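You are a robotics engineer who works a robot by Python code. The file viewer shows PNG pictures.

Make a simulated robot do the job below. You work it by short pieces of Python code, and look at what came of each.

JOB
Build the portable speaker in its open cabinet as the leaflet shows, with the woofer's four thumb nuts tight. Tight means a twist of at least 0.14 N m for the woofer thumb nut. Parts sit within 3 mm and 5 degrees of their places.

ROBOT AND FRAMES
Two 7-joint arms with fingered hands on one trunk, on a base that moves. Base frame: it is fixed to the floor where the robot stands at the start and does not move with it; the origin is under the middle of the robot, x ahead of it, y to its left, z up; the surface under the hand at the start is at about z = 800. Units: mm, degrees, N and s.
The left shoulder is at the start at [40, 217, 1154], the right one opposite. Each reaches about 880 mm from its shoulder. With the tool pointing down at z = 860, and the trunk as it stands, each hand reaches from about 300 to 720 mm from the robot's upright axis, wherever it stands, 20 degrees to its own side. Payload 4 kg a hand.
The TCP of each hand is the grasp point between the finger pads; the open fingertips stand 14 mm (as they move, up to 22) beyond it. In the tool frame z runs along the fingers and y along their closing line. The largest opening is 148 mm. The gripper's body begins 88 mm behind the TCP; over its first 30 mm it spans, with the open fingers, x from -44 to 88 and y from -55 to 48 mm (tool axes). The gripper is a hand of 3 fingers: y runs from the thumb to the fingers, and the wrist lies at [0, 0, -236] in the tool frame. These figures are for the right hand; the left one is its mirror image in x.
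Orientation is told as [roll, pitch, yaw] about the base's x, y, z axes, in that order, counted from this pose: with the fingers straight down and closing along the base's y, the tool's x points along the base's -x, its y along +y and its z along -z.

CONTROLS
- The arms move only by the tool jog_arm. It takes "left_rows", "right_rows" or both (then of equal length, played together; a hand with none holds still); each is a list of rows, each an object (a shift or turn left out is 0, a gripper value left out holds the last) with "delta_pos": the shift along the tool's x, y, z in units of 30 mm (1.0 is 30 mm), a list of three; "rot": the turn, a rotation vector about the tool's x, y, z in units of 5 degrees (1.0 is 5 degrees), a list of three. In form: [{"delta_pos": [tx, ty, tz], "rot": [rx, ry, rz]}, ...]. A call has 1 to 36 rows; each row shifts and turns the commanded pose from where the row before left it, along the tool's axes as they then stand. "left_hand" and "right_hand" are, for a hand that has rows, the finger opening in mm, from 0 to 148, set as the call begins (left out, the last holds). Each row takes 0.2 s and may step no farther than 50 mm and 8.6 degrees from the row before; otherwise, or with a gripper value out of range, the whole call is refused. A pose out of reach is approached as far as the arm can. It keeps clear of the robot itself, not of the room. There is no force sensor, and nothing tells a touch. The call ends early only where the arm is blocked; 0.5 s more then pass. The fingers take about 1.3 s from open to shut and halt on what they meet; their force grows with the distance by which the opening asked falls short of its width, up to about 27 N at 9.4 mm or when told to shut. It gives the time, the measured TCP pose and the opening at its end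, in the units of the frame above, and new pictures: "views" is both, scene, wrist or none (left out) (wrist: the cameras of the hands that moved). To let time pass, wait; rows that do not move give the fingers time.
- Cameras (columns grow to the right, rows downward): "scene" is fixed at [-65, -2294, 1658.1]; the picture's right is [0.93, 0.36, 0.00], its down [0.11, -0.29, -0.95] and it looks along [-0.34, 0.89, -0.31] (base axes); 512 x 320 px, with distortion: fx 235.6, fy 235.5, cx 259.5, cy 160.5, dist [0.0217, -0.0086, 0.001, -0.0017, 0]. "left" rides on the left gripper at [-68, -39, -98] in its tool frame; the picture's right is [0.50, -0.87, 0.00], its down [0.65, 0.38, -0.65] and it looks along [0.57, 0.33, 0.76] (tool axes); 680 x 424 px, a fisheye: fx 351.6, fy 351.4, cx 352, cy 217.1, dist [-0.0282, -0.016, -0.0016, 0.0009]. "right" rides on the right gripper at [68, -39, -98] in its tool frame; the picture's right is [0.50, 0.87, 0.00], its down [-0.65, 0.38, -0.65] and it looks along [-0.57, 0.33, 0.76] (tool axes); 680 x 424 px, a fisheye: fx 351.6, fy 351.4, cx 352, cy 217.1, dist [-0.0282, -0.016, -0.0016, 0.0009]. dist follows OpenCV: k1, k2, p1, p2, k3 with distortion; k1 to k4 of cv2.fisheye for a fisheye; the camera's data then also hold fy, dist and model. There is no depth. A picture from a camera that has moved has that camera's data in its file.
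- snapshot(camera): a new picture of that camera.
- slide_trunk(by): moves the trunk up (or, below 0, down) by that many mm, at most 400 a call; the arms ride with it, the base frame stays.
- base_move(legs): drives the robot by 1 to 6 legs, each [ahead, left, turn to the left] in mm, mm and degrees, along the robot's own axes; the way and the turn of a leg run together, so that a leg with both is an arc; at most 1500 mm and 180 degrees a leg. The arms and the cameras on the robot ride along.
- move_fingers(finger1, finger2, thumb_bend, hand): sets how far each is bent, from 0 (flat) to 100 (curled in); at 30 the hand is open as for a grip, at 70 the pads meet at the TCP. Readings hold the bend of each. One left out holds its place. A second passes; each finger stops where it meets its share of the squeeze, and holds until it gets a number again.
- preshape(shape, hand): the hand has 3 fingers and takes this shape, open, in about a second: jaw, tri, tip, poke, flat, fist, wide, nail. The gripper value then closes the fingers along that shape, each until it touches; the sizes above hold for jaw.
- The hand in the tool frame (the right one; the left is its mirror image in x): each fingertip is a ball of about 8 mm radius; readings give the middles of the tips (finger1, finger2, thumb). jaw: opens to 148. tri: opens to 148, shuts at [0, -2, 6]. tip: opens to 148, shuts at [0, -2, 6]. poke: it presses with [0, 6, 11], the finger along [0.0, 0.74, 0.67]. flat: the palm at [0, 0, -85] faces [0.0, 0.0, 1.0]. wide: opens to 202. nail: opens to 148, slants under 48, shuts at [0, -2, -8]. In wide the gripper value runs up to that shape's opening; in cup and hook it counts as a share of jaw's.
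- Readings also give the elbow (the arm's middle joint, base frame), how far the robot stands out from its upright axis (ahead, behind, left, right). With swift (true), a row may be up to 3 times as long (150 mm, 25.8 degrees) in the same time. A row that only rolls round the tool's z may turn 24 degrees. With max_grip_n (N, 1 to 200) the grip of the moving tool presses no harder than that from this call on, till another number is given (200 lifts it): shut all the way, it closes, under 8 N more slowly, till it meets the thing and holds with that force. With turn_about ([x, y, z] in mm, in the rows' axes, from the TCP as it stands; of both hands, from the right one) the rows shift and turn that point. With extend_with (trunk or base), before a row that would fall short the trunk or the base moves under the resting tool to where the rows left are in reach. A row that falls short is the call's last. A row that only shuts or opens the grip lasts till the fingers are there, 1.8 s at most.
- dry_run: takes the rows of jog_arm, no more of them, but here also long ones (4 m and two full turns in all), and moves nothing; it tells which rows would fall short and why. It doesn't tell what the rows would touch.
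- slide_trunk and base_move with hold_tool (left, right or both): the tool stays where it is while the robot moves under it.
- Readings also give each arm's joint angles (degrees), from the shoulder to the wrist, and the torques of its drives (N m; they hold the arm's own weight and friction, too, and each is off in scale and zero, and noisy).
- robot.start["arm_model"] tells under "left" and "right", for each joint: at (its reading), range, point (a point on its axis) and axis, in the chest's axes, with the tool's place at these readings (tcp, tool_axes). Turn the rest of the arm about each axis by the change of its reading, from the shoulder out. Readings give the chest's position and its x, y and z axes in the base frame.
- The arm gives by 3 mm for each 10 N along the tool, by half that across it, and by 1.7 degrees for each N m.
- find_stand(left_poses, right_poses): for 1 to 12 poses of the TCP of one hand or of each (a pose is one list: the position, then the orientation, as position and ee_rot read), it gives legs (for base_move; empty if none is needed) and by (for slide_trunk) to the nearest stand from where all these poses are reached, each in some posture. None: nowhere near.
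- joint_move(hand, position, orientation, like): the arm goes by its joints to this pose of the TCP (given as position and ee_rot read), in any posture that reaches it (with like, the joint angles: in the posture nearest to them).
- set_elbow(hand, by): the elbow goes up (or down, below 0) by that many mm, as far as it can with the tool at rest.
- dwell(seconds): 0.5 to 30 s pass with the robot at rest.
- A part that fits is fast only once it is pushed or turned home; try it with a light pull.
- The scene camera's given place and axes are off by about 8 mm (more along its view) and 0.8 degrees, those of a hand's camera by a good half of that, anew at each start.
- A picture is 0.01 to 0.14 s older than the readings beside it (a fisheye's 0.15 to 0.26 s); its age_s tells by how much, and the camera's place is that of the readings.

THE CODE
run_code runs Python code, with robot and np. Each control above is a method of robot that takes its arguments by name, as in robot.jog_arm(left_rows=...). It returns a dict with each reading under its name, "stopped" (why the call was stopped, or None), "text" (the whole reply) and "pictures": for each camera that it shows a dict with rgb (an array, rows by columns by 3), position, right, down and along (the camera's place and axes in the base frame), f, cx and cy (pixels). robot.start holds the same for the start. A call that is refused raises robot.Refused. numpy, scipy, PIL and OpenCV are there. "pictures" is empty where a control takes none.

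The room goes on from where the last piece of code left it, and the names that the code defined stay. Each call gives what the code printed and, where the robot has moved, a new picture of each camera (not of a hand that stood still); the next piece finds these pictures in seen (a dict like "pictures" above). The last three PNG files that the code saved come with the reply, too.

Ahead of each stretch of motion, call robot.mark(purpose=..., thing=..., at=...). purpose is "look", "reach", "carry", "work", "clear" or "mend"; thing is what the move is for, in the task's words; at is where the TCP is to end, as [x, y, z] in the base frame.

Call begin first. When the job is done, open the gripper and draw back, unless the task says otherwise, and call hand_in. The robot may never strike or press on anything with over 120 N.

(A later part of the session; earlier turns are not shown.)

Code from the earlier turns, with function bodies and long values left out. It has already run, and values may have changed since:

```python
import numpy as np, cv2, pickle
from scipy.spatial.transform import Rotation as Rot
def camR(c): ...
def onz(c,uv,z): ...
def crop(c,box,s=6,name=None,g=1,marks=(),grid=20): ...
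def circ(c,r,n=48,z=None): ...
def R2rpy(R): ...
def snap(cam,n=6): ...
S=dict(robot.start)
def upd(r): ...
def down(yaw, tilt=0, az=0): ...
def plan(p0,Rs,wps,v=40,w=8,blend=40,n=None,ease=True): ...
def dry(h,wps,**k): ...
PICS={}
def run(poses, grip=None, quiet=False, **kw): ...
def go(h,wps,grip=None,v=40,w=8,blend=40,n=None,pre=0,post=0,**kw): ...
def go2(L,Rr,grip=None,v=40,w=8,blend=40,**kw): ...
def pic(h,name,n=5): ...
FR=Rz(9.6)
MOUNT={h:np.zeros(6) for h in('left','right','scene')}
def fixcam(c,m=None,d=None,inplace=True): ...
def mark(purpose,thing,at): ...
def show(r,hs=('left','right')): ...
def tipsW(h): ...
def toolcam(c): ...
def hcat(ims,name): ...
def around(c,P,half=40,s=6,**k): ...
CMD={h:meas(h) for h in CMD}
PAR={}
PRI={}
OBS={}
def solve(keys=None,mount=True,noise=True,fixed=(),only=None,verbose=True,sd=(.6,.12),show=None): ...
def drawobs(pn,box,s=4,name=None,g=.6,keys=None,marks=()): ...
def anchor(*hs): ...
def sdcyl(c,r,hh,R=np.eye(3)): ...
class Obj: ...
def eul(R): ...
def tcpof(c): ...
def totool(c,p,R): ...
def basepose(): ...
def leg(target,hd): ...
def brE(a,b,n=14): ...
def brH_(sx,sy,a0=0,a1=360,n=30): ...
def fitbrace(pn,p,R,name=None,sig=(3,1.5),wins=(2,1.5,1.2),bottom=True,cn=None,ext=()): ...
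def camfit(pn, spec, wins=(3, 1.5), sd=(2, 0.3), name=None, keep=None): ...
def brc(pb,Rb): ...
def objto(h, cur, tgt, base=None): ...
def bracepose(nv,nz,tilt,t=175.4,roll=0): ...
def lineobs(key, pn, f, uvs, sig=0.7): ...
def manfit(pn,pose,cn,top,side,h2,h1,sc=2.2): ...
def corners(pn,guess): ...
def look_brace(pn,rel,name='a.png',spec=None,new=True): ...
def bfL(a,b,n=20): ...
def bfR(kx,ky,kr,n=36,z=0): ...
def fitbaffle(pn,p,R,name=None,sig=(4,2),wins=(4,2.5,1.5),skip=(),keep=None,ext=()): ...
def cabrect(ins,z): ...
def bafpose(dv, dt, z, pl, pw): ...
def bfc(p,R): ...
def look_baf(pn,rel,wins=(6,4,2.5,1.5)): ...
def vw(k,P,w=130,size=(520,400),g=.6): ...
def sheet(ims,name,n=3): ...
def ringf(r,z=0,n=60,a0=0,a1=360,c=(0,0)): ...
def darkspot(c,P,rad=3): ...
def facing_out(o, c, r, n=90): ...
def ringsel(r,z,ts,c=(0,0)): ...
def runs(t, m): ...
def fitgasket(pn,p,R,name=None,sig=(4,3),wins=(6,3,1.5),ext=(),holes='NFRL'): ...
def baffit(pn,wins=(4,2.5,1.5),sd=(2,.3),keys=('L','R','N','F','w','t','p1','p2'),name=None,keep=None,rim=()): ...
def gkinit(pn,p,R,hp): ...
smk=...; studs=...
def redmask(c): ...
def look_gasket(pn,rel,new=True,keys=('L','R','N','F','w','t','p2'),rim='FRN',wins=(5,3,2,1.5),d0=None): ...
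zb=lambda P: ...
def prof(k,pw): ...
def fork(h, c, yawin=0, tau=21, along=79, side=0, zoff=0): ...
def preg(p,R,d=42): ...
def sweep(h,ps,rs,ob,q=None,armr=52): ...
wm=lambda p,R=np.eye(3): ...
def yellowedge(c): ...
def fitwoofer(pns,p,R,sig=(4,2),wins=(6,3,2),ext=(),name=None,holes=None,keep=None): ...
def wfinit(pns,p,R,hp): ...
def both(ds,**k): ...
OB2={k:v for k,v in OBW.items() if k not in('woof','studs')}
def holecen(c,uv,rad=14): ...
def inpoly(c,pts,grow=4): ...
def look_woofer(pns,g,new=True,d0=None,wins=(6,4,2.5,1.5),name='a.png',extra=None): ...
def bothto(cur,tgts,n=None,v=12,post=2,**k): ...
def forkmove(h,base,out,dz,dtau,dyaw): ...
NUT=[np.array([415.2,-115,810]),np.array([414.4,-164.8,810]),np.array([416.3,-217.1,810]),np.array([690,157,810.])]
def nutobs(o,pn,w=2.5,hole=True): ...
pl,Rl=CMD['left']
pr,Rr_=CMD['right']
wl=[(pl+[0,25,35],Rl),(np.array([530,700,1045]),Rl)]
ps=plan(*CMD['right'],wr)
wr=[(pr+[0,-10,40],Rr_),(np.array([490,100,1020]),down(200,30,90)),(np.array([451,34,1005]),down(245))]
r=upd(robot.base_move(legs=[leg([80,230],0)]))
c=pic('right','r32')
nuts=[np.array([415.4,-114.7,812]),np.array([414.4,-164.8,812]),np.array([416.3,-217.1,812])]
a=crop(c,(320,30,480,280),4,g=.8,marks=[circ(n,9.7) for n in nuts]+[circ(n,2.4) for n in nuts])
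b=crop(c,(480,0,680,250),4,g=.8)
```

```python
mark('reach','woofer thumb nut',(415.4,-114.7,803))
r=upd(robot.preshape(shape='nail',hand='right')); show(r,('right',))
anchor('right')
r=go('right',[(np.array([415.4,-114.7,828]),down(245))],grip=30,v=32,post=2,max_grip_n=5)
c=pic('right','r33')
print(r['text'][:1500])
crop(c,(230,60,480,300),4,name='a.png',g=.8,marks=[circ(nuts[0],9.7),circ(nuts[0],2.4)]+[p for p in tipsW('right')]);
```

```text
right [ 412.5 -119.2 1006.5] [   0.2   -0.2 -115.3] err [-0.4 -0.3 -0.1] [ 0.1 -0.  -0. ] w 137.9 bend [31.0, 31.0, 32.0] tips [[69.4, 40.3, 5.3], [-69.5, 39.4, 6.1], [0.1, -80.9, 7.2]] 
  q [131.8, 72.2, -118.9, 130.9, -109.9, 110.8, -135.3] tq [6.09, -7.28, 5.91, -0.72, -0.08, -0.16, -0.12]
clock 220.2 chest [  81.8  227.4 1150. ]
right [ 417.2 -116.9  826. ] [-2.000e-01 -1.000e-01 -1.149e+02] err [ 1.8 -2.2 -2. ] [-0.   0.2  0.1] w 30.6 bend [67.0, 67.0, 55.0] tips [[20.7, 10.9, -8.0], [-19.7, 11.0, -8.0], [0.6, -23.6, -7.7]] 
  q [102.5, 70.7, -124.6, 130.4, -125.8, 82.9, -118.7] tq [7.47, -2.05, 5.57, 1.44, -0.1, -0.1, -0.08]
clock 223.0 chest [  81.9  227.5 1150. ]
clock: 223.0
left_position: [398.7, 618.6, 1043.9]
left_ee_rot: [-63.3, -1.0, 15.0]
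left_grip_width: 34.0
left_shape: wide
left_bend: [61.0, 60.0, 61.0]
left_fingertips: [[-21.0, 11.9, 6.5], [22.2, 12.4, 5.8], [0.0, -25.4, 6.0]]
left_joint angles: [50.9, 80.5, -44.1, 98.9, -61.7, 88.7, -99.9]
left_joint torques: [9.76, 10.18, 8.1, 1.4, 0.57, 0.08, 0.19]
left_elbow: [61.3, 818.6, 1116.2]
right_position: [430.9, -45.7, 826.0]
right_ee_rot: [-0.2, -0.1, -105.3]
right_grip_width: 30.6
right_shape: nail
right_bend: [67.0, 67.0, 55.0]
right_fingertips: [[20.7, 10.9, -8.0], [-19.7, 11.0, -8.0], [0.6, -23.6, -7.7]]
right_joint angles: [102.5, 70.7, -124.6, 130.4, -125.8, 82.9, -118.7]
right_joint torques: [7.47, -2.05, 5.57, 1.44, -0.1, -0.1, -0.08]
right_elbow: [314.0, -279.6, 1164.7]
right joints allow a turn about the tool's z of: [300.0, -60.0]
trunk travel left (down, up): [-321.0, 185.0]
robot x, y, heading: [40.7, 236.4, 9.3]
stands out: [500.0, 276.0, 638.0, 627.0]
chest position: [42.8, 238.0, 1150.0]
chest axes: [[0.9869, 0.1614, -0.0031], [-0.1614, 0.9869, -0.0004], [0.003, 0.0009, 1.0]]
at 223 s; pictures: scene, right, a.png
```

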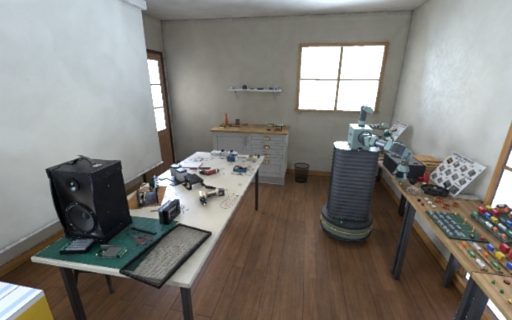

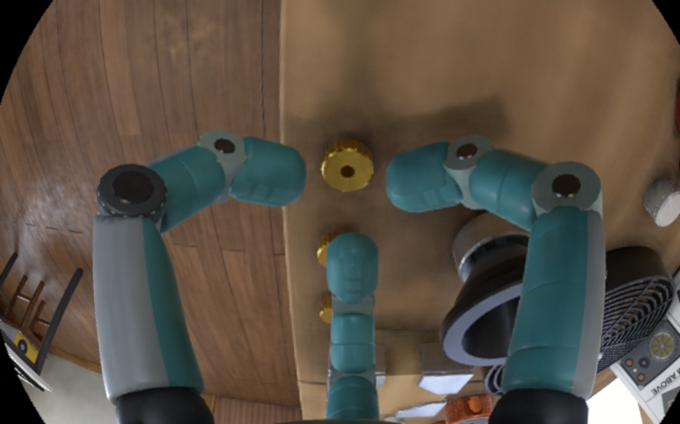

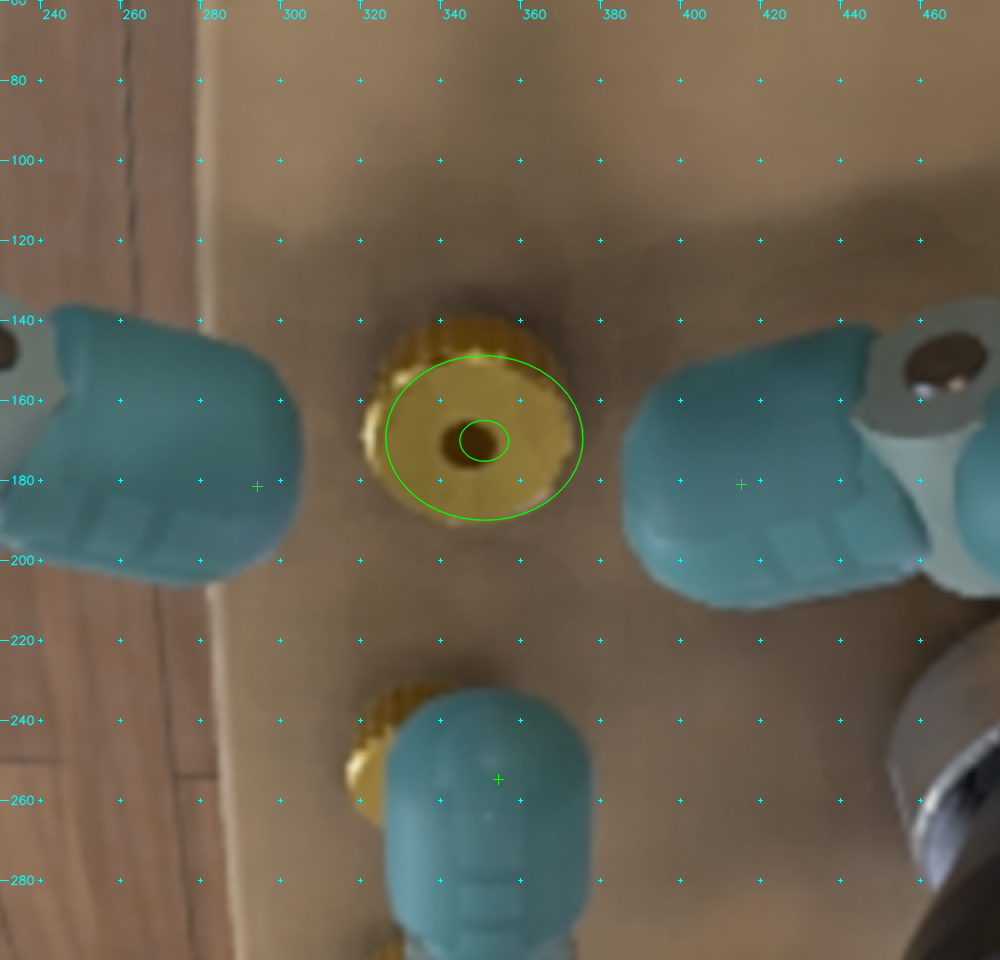

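```python
n1=Obj('n1',[415.4,-114.7,811.6],np.eye(3),sig=(3,.01))
print([ (k,v[0]) for k,v in OBS.items() if k[0].startswith('NUT') or k[0].startswith('nut')][:5], NUT.n if hasattr(NUT,'n') else NUT)
print(NUT.pose() if hasattr(NUT,'pose') else '')
for w in(5,2.5,1.5):
    for pn in('r32','r33'): nutobs(n1,pn,w)
    n1.fit(extra=('nR','nH','nh'),verbose=(w==1.5))
a=drawobs('r33',(310,130,390,210),8,g=.8); b=drawobs('r32',(334,30,374,70),16,g=.8)
hcat([a,b],'a.png')
```

```text
[(('nut3', 'r0'), 'r0'), (('nut3', 'r3'), 'r3'), (('nut4', 'r3'), 'r3'), (('nut4', 'r4'), 'r4'), (('nut1', 'r0'), 'r0')] [array([ 415.2, -115. ,  810. ]), array([ 414.4, -164.8,  810. ]), array([ 416.3, -217.1,  810. ]), array([690., 157., 810.])]

n1_rx=-0.0(0.0) n1_ry=0.0(0.0) n1_rz=-0.0(0.0) n1_x=414.0(0.1) n1_y=-114.6(0.3) n1_z=813.1(0.4) nH=9.2(0.4) nR=9.4(0.1) nh=2.7(0.1)

rms 0.51 bad: []
at 223 s; pictures: a.png
```

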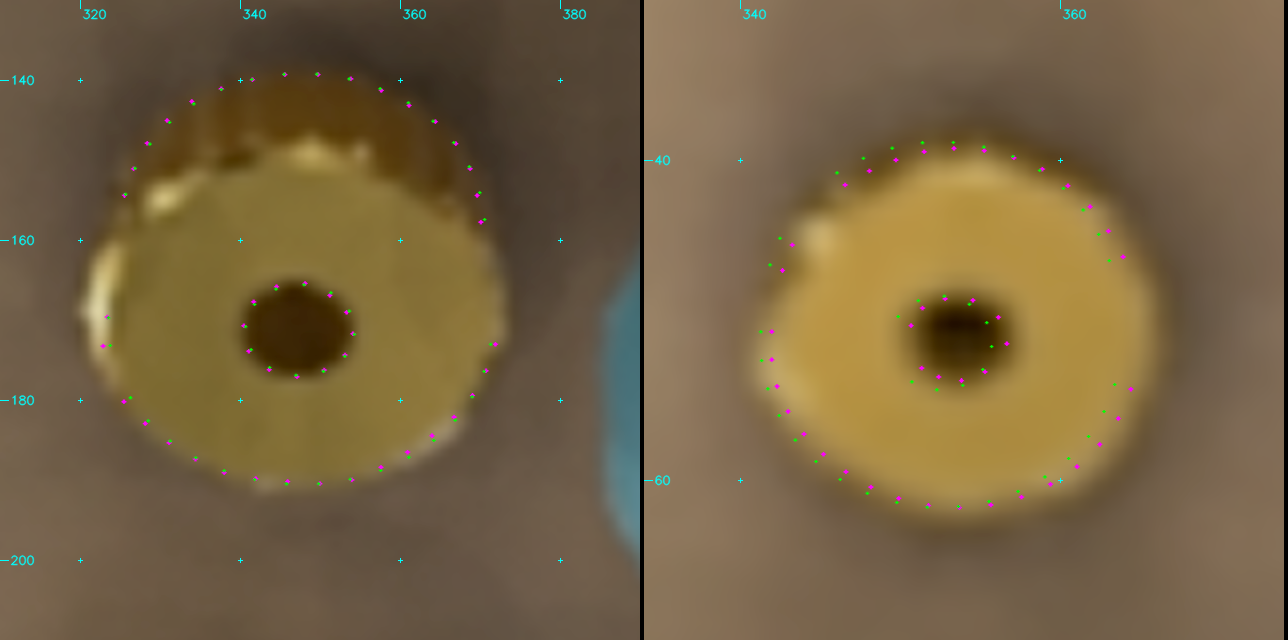

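```python
p,R=CMD['right']
r=go('right',[(p+[-1.5,1.7,-12],None),(p+[-1.5,1.7,-23.5],None)],v=8,post=2)
c=pic('right','r34')
def nutrel(pn,name='n1',guess=None,wins=(6,3,1.5),free_tilt=False,show=True,R=None):
    c=PICS[pn]
    o=Obj(name,guess,np.eye(3) if R is None else R,sig=(5,(8,8,.01) if free_tilt else .01))
    for w in wins:
        nutobs(o,pn,w); o.fit()
    p,R=o.pose(); rel=totool(c,p,R)
    if show: print('nut W',p.round(1),eul(R),'tool',rel[0].round(1))
    return o,rel
print(onz(c,(348,205),812.5))
crop(c,(230,100,480,330),4,name='a.png',g=.8,marks=[circ([414,-114.6,812.8],9.4)]+[p for p in tipsW('right')]);
```

```text
right [ 413.9 -113.8  805.6] [-1.000e-01 -2.000e-01 -1.149e+02] err [ 0.  -0.8  1.1] [-0.1  0.2  0.1] w 30.6 bend [67.0, 67.0, 55.0] tips [[20.7, 10.9, -8.0], [-18.5, 11.2, -8.4], [-0.3, -23.1, -8.0]] 
  q [98.6, 69.6, -125.1, 129.7, -128.5, 79.9, -115.9] tq [5.89, -2.07, 4.6, 2.47, 0.06, 0.06, 0.04]
clock 224.7 chest [  81.7  227.9 1150.1]
[ 414.29918939 -112.41094783  812.5       ]
at 225 s; pictures: scene, right, a.png
```

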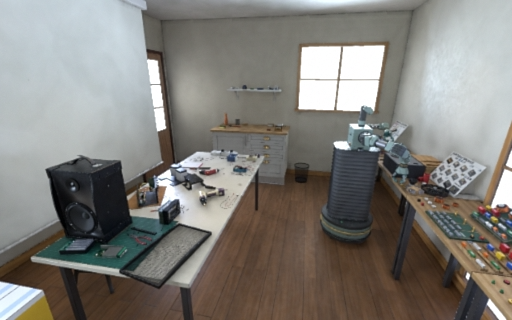

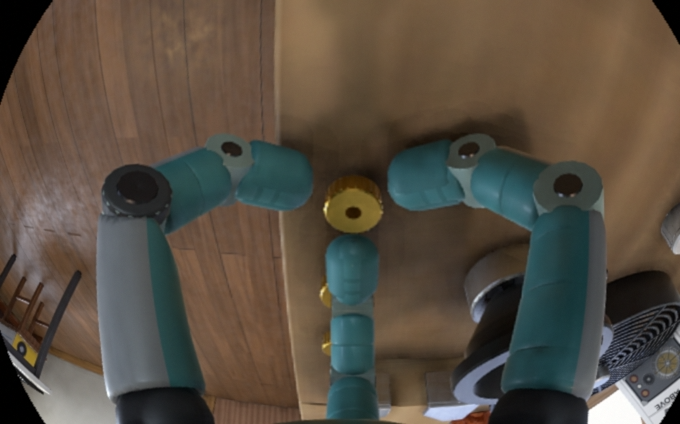

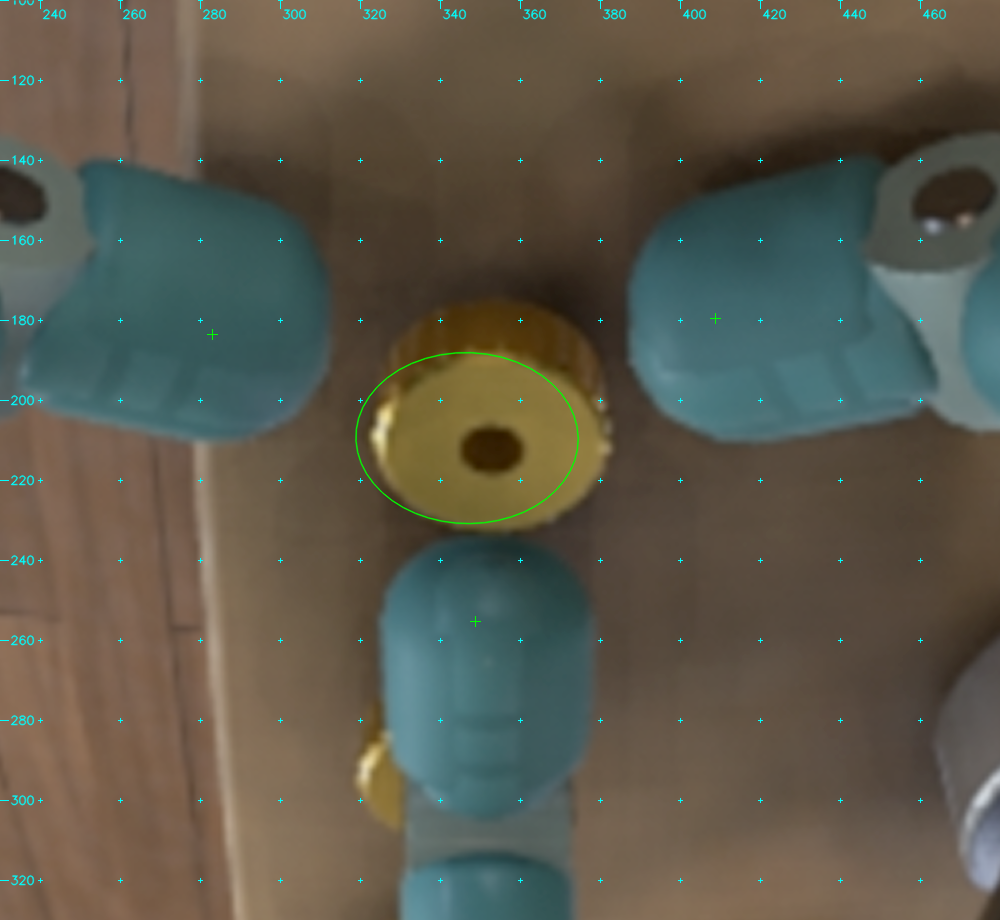

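```python
A=[];B=[]
for k,c in PICS.items():
    if c['hand']=='right' and 'tcp' in c:
        t=toolcam(c); A.append(t['position']); B.append(camR(t))
A=np.array(A); Bm=Rot.from_matrix(np.array(B)).mean()
print(A.mean(0).round(2),A.std(0).round(2)); print(A[-6:].round(2))
E=np.degrees((Bm.inv()*Rot.from_matrix(np.array(B))).as_rotvec()); print(E.std(0).round(3),E[-4:].round(2)); print(MOUNT['right'])
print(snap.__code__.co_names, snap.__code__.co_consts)
```

```text
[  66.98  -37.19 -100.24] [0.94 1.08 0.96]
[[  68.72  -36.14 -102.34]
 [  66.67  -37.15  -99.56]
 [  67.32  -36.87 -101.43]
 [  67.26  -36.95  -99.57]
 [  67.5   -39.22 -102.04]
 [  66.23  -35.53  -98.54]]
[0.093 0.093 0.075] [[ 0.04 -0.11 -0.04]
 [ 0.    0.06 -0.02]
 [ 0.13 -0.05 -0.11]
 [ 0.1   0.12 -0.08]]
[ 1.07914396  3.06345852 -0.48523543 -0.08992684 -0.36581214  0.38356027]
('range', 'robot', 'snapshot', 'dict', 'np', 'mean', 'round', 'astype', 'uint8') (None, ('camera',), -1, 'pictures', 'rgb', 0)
at 225 s; pictures: none, as the robot has not moved
```

```python
TM={}
for h in('right','left'):
    A=[];B=[]
    for k,c in PICS.items():
        if c['hand']==h and 'tcp' in c:
            p,R=c['tcp']; A.append(R.T@(FR.T@c['raw']['position']-p)); B.append(R.T@FR.T@camR(c['raw']))
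    TM[h]=(np.mean(A,0),Rot.from_matrix(np.array(B)).mean().as_matrix()); print(h,TM[h][0].round(2))
TM['right']=(np.array([68,-39.3,-98.])*0+TM['right'][0],TM['right'][1])
def rigid(c):
    if c.get('rigid'): return c
    h=c['hand']; p1,R1=c['tcp']; o=FR.T@c['raw']['position']; Rc=FR.T@camR(c['raw'])
    R2=Rc@TM[h][1].T; R=Rot.from_matrix(np.array([R1,R2])).mean().as_matrix(); p2=o-R@TM[h][0]; p=(p1+p2)/2
    c['tcp0']=c['tcp']; c['tcp']=(p,R); M=FR@R@TM[h][1]
    c['raw']=dict(position=FR@(p+R@TM[h][0]),right=M[:,0],down=M[:,1],along=M[:,2]); c['rigid']=True
    return fixcam(c)
_pic0=pic if pic.__name__=='pic' else _pic0
def picr(h,name,n=5):
    c=_pic0(h,name,n)
    return rigid(c) if h!='scene' else c
pic=picr
for k in('r32','r33','r34'): rigid(PICS[k]); print(k,PICS[k]['tcp'][0].round(1),PICS[k]['tcp0'][0].round(1))
n1=Obj('n1',[415,-114.7,812.6],np.eye(3),sig=(3,.01))
for w in(6,2.5,1.5):
    for pn in('r32','r33','r34'): nutobs(n1,pn,w)
    solve(keys=lambda k:k[0].startswith('n1:'),mount=False,noise=True,verbose=(w==1.5),show=lambda n:True,sd=(.5,.07))
print(totool(PICS['r34'],*n1.pose())[0])
c=PICS['r34']; p,R=tcpof(c)
drawobs('r34',(260,130,440,310),6,name='a.png',g=.8,marks=[p+R@t for t in np.array(c['tips'])]+[p+R@[0,0,-8]]);
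```

```text
right [ 68.18 -39.13 -97.87]
left [-68.27 -39.24 -97.06]
r32 [ 413.1 -118.7 1006.3] [ 412.9 -118.8 1006.6]
r33 [ 416.4 -116.2  826.9] [ 417.2 -116.9  826. ]
r34 [ 414.6 -114.5  804.7] [ 413.9 -113.8  805.6]
n1_rx=0.0(0.0) n1_ry=0.0(0.0) n1_rz=-0.0(0.0) n1_x=415.0(0.3) n1_y=-114.4(0.7) n1_z=814.1(1.1) nH=8.7(0.3) nR=9.4(0.1) nh=2.6(0.1)
r32 [ 0.15  0.15  0.02  0.01 -0.01 -0.  ]; r33 [ 0.26 -0.06  0.1  -0.   -0.    0.  ]; r34 [-0.41 -0.1  -0.16 -0.   -0.    0.  ]; 
rms 0.32 bad: []
[ 0.51505913  0.65361709 -9.57148433]
at 225 s; pictures: a.png
```

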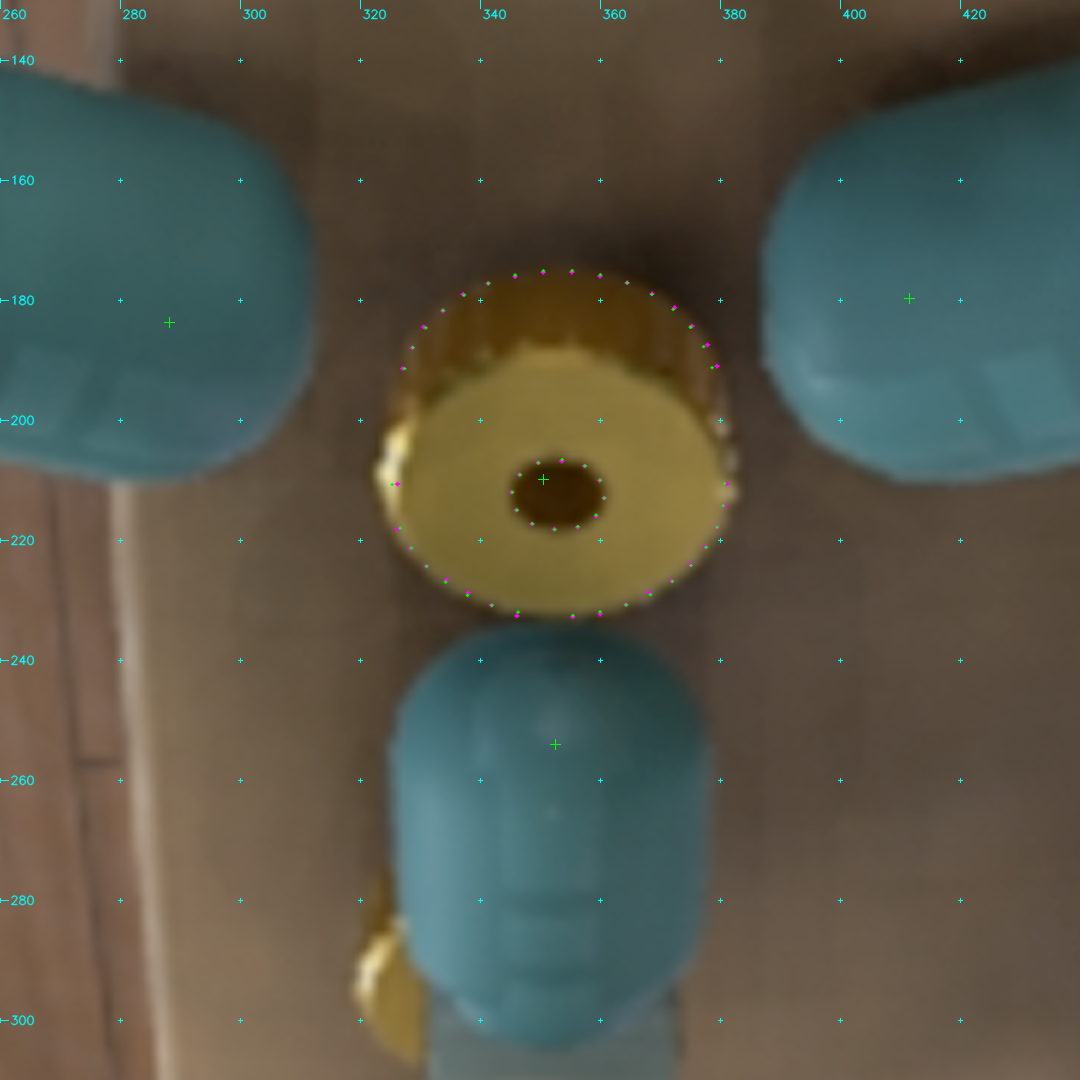

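```python
p,R=CMD['right']
r=run({'right':[(p+[0,0,-1.5],R)]},quiet=True)
r=run({'right':[CMD['right']]*2},{'right':0},max_grip_n=5)
c=pic('right','r35')
p,R=tcpof(c)
crop(c,(260,130,440,310),6,name='a.png',g=.8,marks=[p+R@t for t in np.array(c['tips'])]+[p+R@[0,0,-8]]);
```

```text
right [ 414.2 -113.2  803.5] [-1.000e-01 -2.000e-01 -1.147e+02] err [ 0.3 -0.2  0.5] [-0.1  0.2  0.3] w 17.9 bend [71.0, 72.0, 58.0] tips [[14.4, 7.5, -9.3], [-13.3, 8.1, -9.0], [-0.3, -16.7, -8.5]] 
  q [98.4, 69.5, -125.2, 129.7, -128.6, 79.7, -115.8] tq [5.54, -1.22, 4.33, 2.0, 0.04, -0.03, 0.08]
clock 227.0 chest [  81.7  227.9 1150. ]
at 227 s; pictures: scene, right, a.png
```

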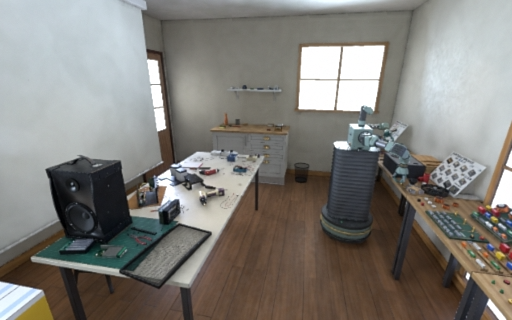

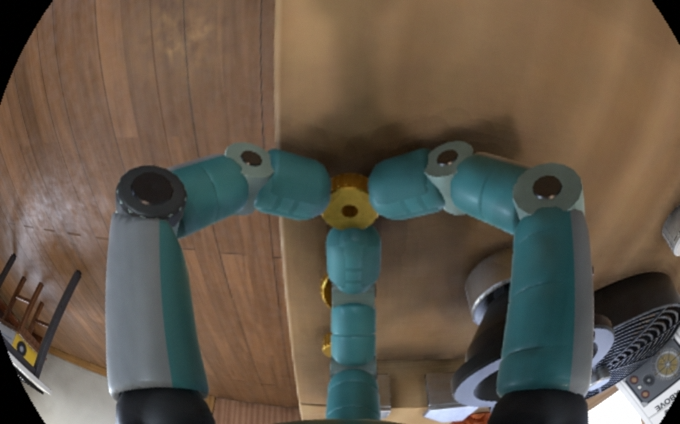

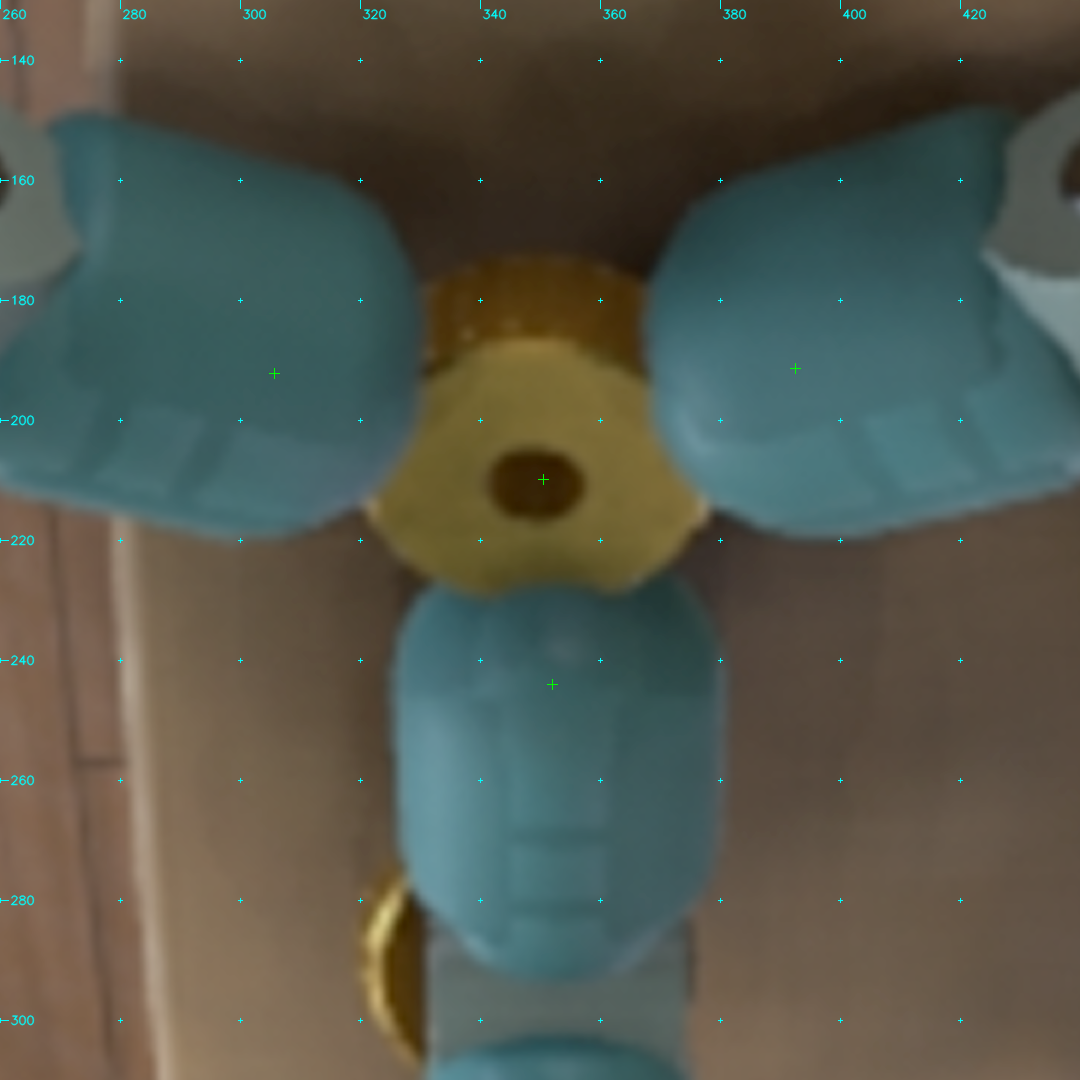

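```python
mark('carry','woofer thumb nut',(530.1,193.9,958))
p,R=CMD['right']
r=run({'right':[(p+[0,0,z],R) for z in(8,16,24,24,24)]})
c=pic('right','r36')
p,R=tcpof(c)
o,rel=nutrel('r36',guess=p+R@[0,0,-8.5],wins=(3,2,1.5))
a=crop(PICS['r35'],(300,160,400,260),7,g=.8); b=drawobs('r36',(300,160,400,260),7,g=.8); hcat([a,b],'a.png')
```

```text
right [ 414.2 -112.9  825.5] [ 0.000e+00  1.000e-01 -1.148e+02] err [ 0.3  0.1 -1.5] [ 0.1 -0.   0.2] w 16.9 bend [71.0, 72.0, 58.0] tips [[13.9, 6.9, -7.8], [-13.3, 8.1, -9.0], [0.3, -16.5, -7.8]] 
  q [101.6, 70.5, -124.0, 131.1, -126.5, 83.1, -117.8] tq [7.52, -2.04, 5.51, 1.9, -0.01, -0.06, -0.15]
clock 228.2 chest [  81.9  227.5 1150. ]
nut W [ 413.3 -112.   835.4] [ 0. -0. -0.] tool [ 0.9 -1.2 -9.3]
at 228 s; pictures: scene, right, a.png
```

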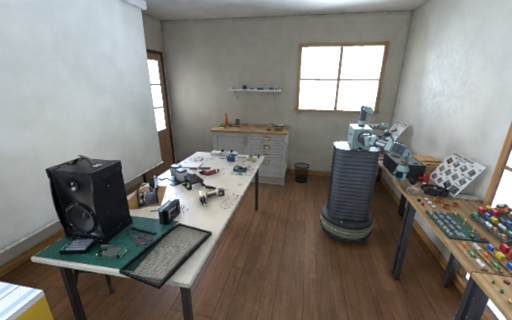

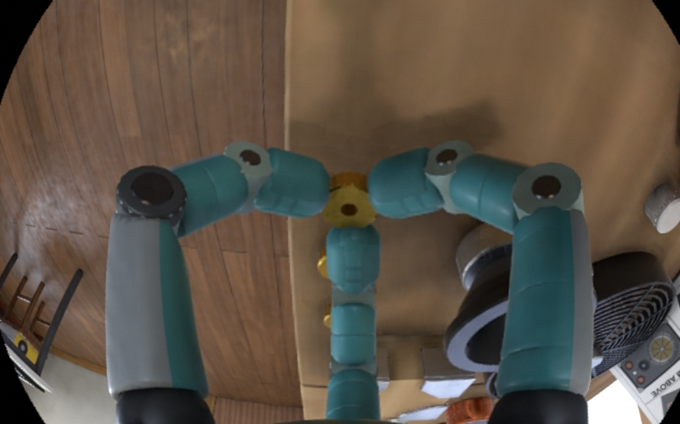

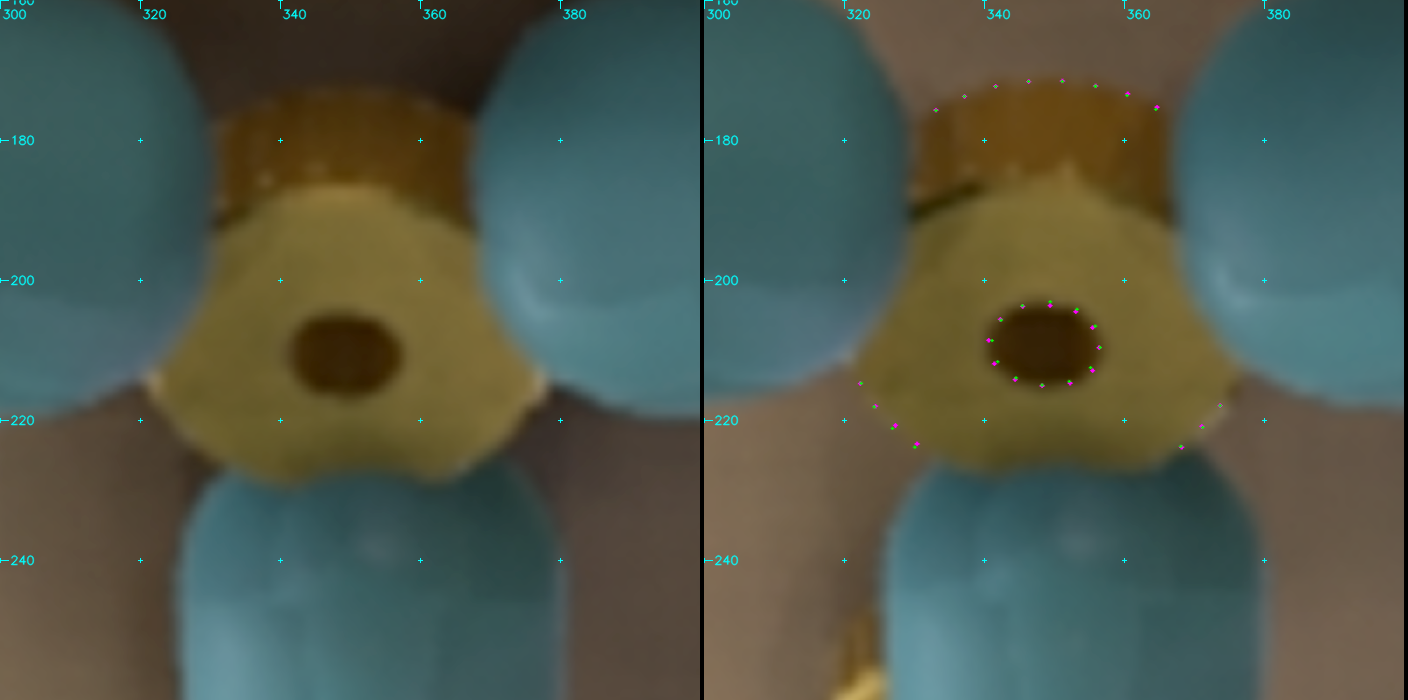

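```python
anchor('right')
p,R=CMD['right']
w=[(np.array([425,-105,985]),down(258)),(np.array([520,170,1000]),down(298)),(np.array([530.1,193.9,975]),down(302))]
dry('right',w); sweep('right',plan(*CMD['right'],w,v=35,blend=60),(17,17,17),OB2);
r=go('right',w,v=35,blend=60,post=2)
c=pic('right','r37')
print(studs, smk)
```

```text
15 rows: every row is in reach
right fingertips at the last pose, as now bent (base frame): [[488.0, 294.0, 983.0], [507.0, 275.0, 984.0], [479.0, 268.0, 983.0]]
right ikerr 0 [(9.4, 'stR', 'f10'), (12.7, 'woof', 'f10'), (22.8, 'cab', 'cam'), (22.9, 'gask', 'f10'), (39.9, 'shaft', 'f20')] q end [ 109.8   16.7 -105.8  101.7 -100.3   91.9 -159.3]
right [530.  193.8 975.9] [ -0.   -0.1 -58.3] err [-0.1 -0.1  0.9] [-0.1 -0.1 -0.3] w 16.9 bend [71.0, 72.0, 58.0] tips [[13.9, 6.9, -7.8], [-13.3, 8.1, -9.0], [0.3, -16.5, -7.8]] 
  q [109.9, 17.3, -105.1, 103.3, -101.1, 92.5, -158.0] tq [14.48, 0.66, 6.86, -1.12, -0.09, -0.09, -0.07]
clock 232.6 chest [  82.9  228.4 1151.6]
{'N': array([449.46236104, 275.10179475, 934.8       ]), 'F': array([611.2613753 , 274.53700735, 934.8       ]), 'R': array([530.07947447, 193.91989392, 934.8       ]), 'L': array([530.64426187, 355.71890818, 934.8       ])} [array([[449.46236104, 275.10179475, 934.8       ],
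       [449.46236104, 275.10179475, 947.        ],
       [449.46236104, 275.10179475, 959.2       ]]), array([[611.2613753 , 274.53700735, 934.8       ],
       [611.2613753 , 274.53700735, 947.        ],
       [611.2613753 , 274.53700735, 959.2       ]]), array([[530.07947447, 193.91989392, 934.8       ],
       [530.07947447, 193.91989392, 947.        ],
       [530.07947447, 193.91989392, 959.2       ]]), array([[530.64426187, 355.71890818, 934.8       ],
       [530.64426187, 355.71890818, 947.        ],
       [530.64426187, 355.71890818, 959.2       ]])]
at 233 s; pictures: scene, right
```

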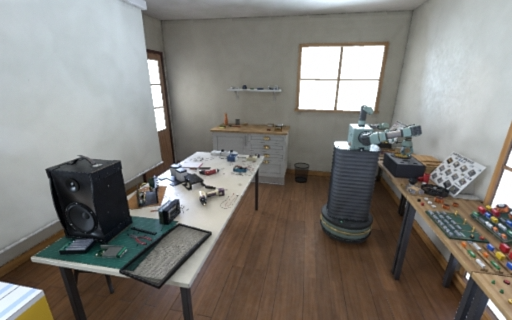

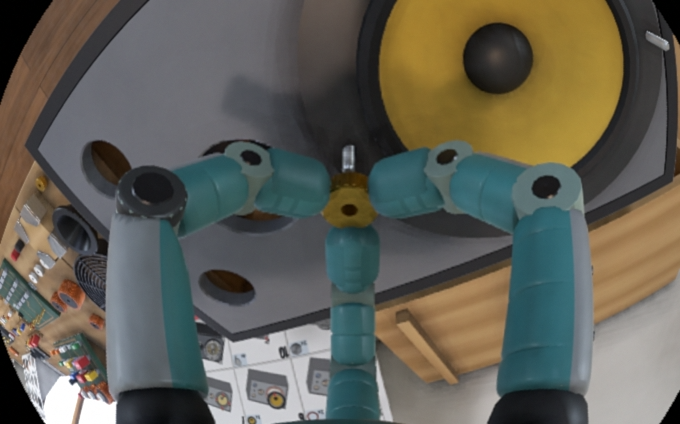

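```python
c=PICS['r37']; cl=pic('left','l64')
print(c['tcp'][0])
baffit('r37',name='b.png',sd=(2,.2))
p,R=tcpof(c); print('tcp by baffle',p.round(2),R2rpy(R).round(2))
o,rel=nutrel('r37',guess=p+R@[.5,-1,-8.7],wins=(3,2,1.5))
s=studs['R']
mk=[circ([s[0],s[1],945.3],2.5),circ([s[0],s[1],959.2],1.5),circ([s[0],s[1],957.7],2.5)]
a=drawobs('r37',(310,130,390,240),9,g=.7,marks=mk)
b=around(cl,s+[0,0,25],40,10,g=.7,marks=mk)
hcat([a,b],'a.png')
```

```text
[529.86390387 193.60769021 975.5703027 ]

r37 [ 1.82  1.   -0.33 -0.16  0.08  0.04]; 
rms 0.51 bad: [(('cfF', 'r37'), 0.9)]
tcp by baffle [531.69 194.61 975.24] [ -0.13  -0.18 -58.26]
nut W [530.  195.1 985.1] [ 0.  0. -0.] tool [ 1.3 -1.2 -9.9]
at 233 s; pictures: b.png, a.png
```

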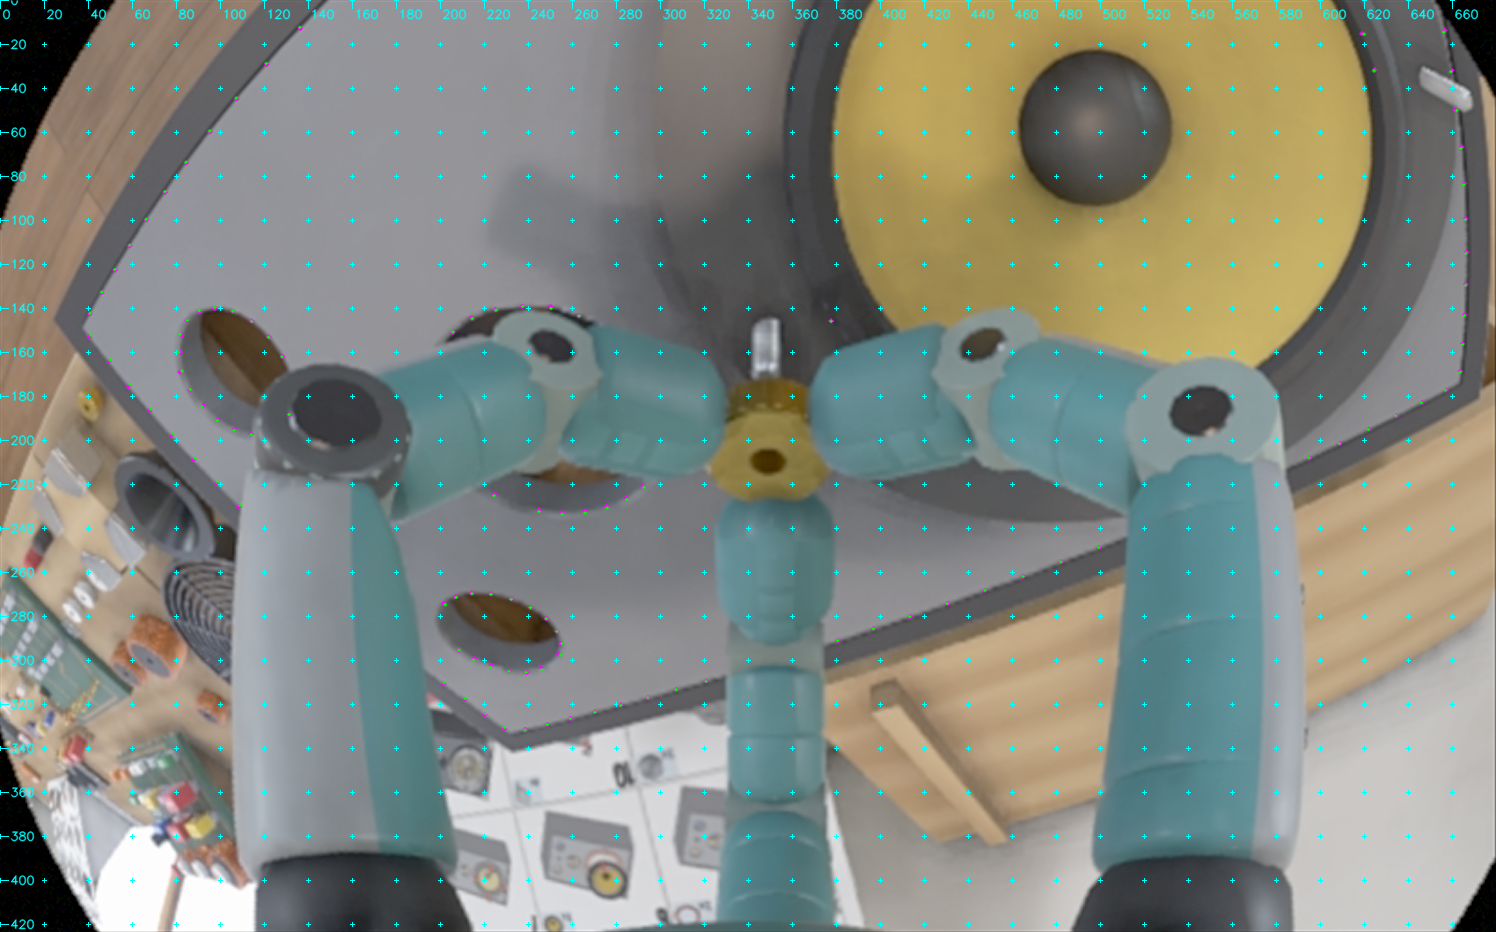

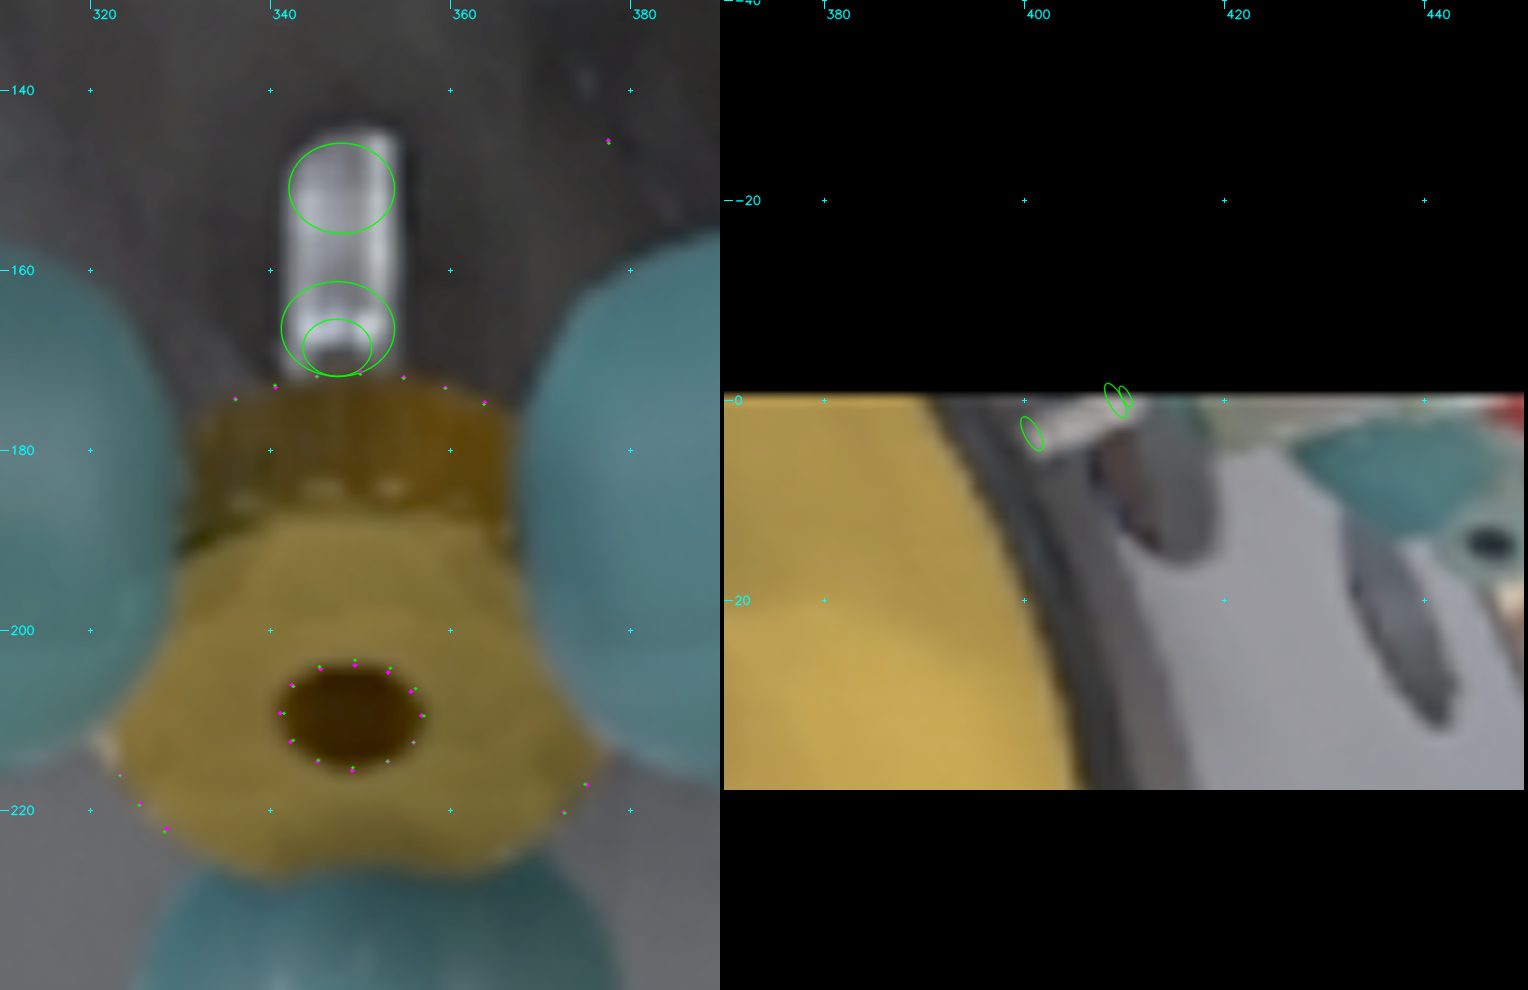

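```python
p,R=CMD['right']
r=go('right',[(p+[-.5,-.9,-12],None)],v=6,post=2)
def nutcheck(pn,st,rel=(.7,-.85,-9.0),name='a.png',box=(305,135,395,240),keys=('L','R','N','F','t','p1','p2')):
    c=pic('right',pn) if pn not in PICS else PICS[pn]
    baffit(pn,sd=(2,.15),keys=keys)
    p,R=tcpof(c); s=studs[st]
    o,rl=nutrel(pn,guess=p+R@np.array(rel),wins=(3,2,1.5),show=False)
    cam=c['position']; n=o.pose()[0]; ct=R.T@(cam-p); k=(rel[2]-ct[2])/(rl[0][2]-ct[2]); n2=cam+(n-cam)*k
    print('tcp',p.round(2),R2rpy(R).round(1),'| nut size-based',(n-[s[0],s[1],0]).round(2),'tool',rl[0].round(1),'| held',(n2-[s[0],s[1],0]).round(2))
    mk=[circ([s[0],s[1],945.],2.5),circ([s[0],s[1],960],1.5)]
    return drawobs(pn,box,8,name=name,g=.7,marks=mk)
nutcheck('r38','R');
```

```text
right [532.1 192.6 963.9] [  0.   -0.2 -58.3] err [ 2.5 -0.4  0.9] [-0.2 -0.1 -0.3] w 16.9 bend [71.0, 72.0, 58.0] tips [[13.9, 6.9, -7.8], [-13.3, 8.1, -9.0], [0.3, -16.5, -7.8]] 
  q [108.8, 17.5, -105.6, 103.7, -102.0, 91.5, -157.3] tq [13.45, -0.32, 6.71, -0.97, -0.08, -0.09, 0.04]
clock 234.1 chest [  82.9  228.4 1151.6]

r38 [ 0.49  1.23 -0.53 -0.15  0.14 -0.04]; 
rms 0.53 bad: []
tcp [532.29 193.56 964.45] [ -0.2  -0.2 -58.3] | nut size-based [ 7.7000e-01 -3.0000e-02  9.7396e+02] tool [ 1.  -1.1 -9.5] | held [ 1.1400e+00 -2.4000e-01  9.7345e+02]
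at 234 s; pictures: scene, right, a.png
```

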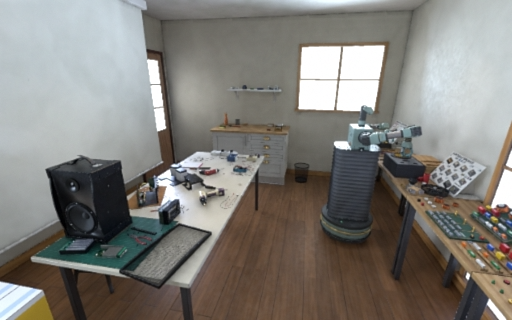

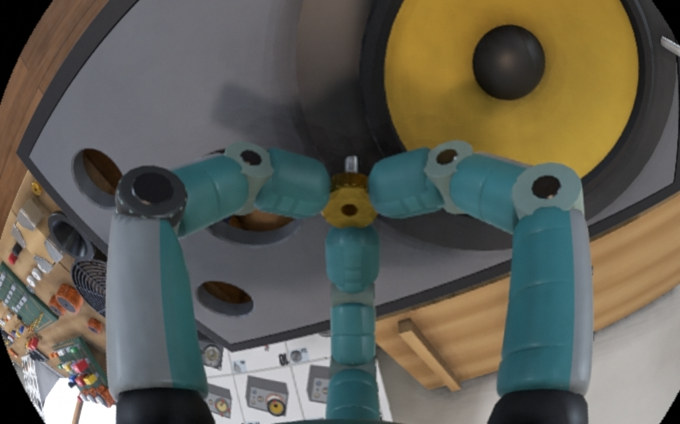

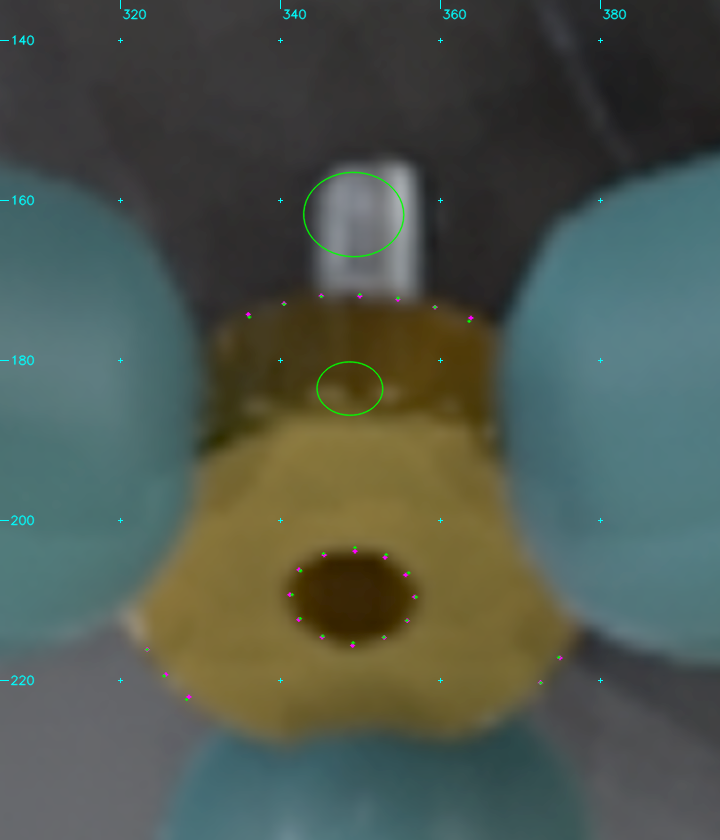

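```python
np.set_printoptions(suppress=True)
p,R=CMD['right']
r=run({'right':[(p+d,R) for d in([-.9,.7,-1.5],[-.9,.7,-3.5],[-.9,.7,-5.5],[-.9,.7,-7],[-.9,.7,-7],[-.9,.7,-7])]})
nutcheck('r39','R');
```

```text
right [530.  191.5 956.6] [  0.   -0.2 -58.3] err [ 1.3 -2.2  0.6] [-0.2 -0.1 -0.3] w 16.6 bend [71.0, 72.0, 58.0] tips [[13.9, 6.9, -7.8], [-12.1, 8.3, -8.7], [0.3, -16.5, -7.8]] 
  q [108.1, 17.5, -106.0, 104.1, -102.7, 90.8, -156.5] tq [13.94, 0.42, 5.92, -0.74, 0.05, 0.12, 0.01]
clock 236.0 chest [  83.   228.6 1151.6]

r39 [ 1.06  2.09  0.44 -0.04  0.09  0.11]; 
rms 0.57 bad: [(('cfF', 'r39'), 0.9)]
tcp [531.31 193.25 957.35] [ -0.1  -0.2 -58.2] | nut size-based [ -0.37  -0.09 966.14] tool [ 1.3 -1.1 -8.8] | held [ -0.52   0.   966.35]
at 236 s; pictures: scene, right, a.png
```

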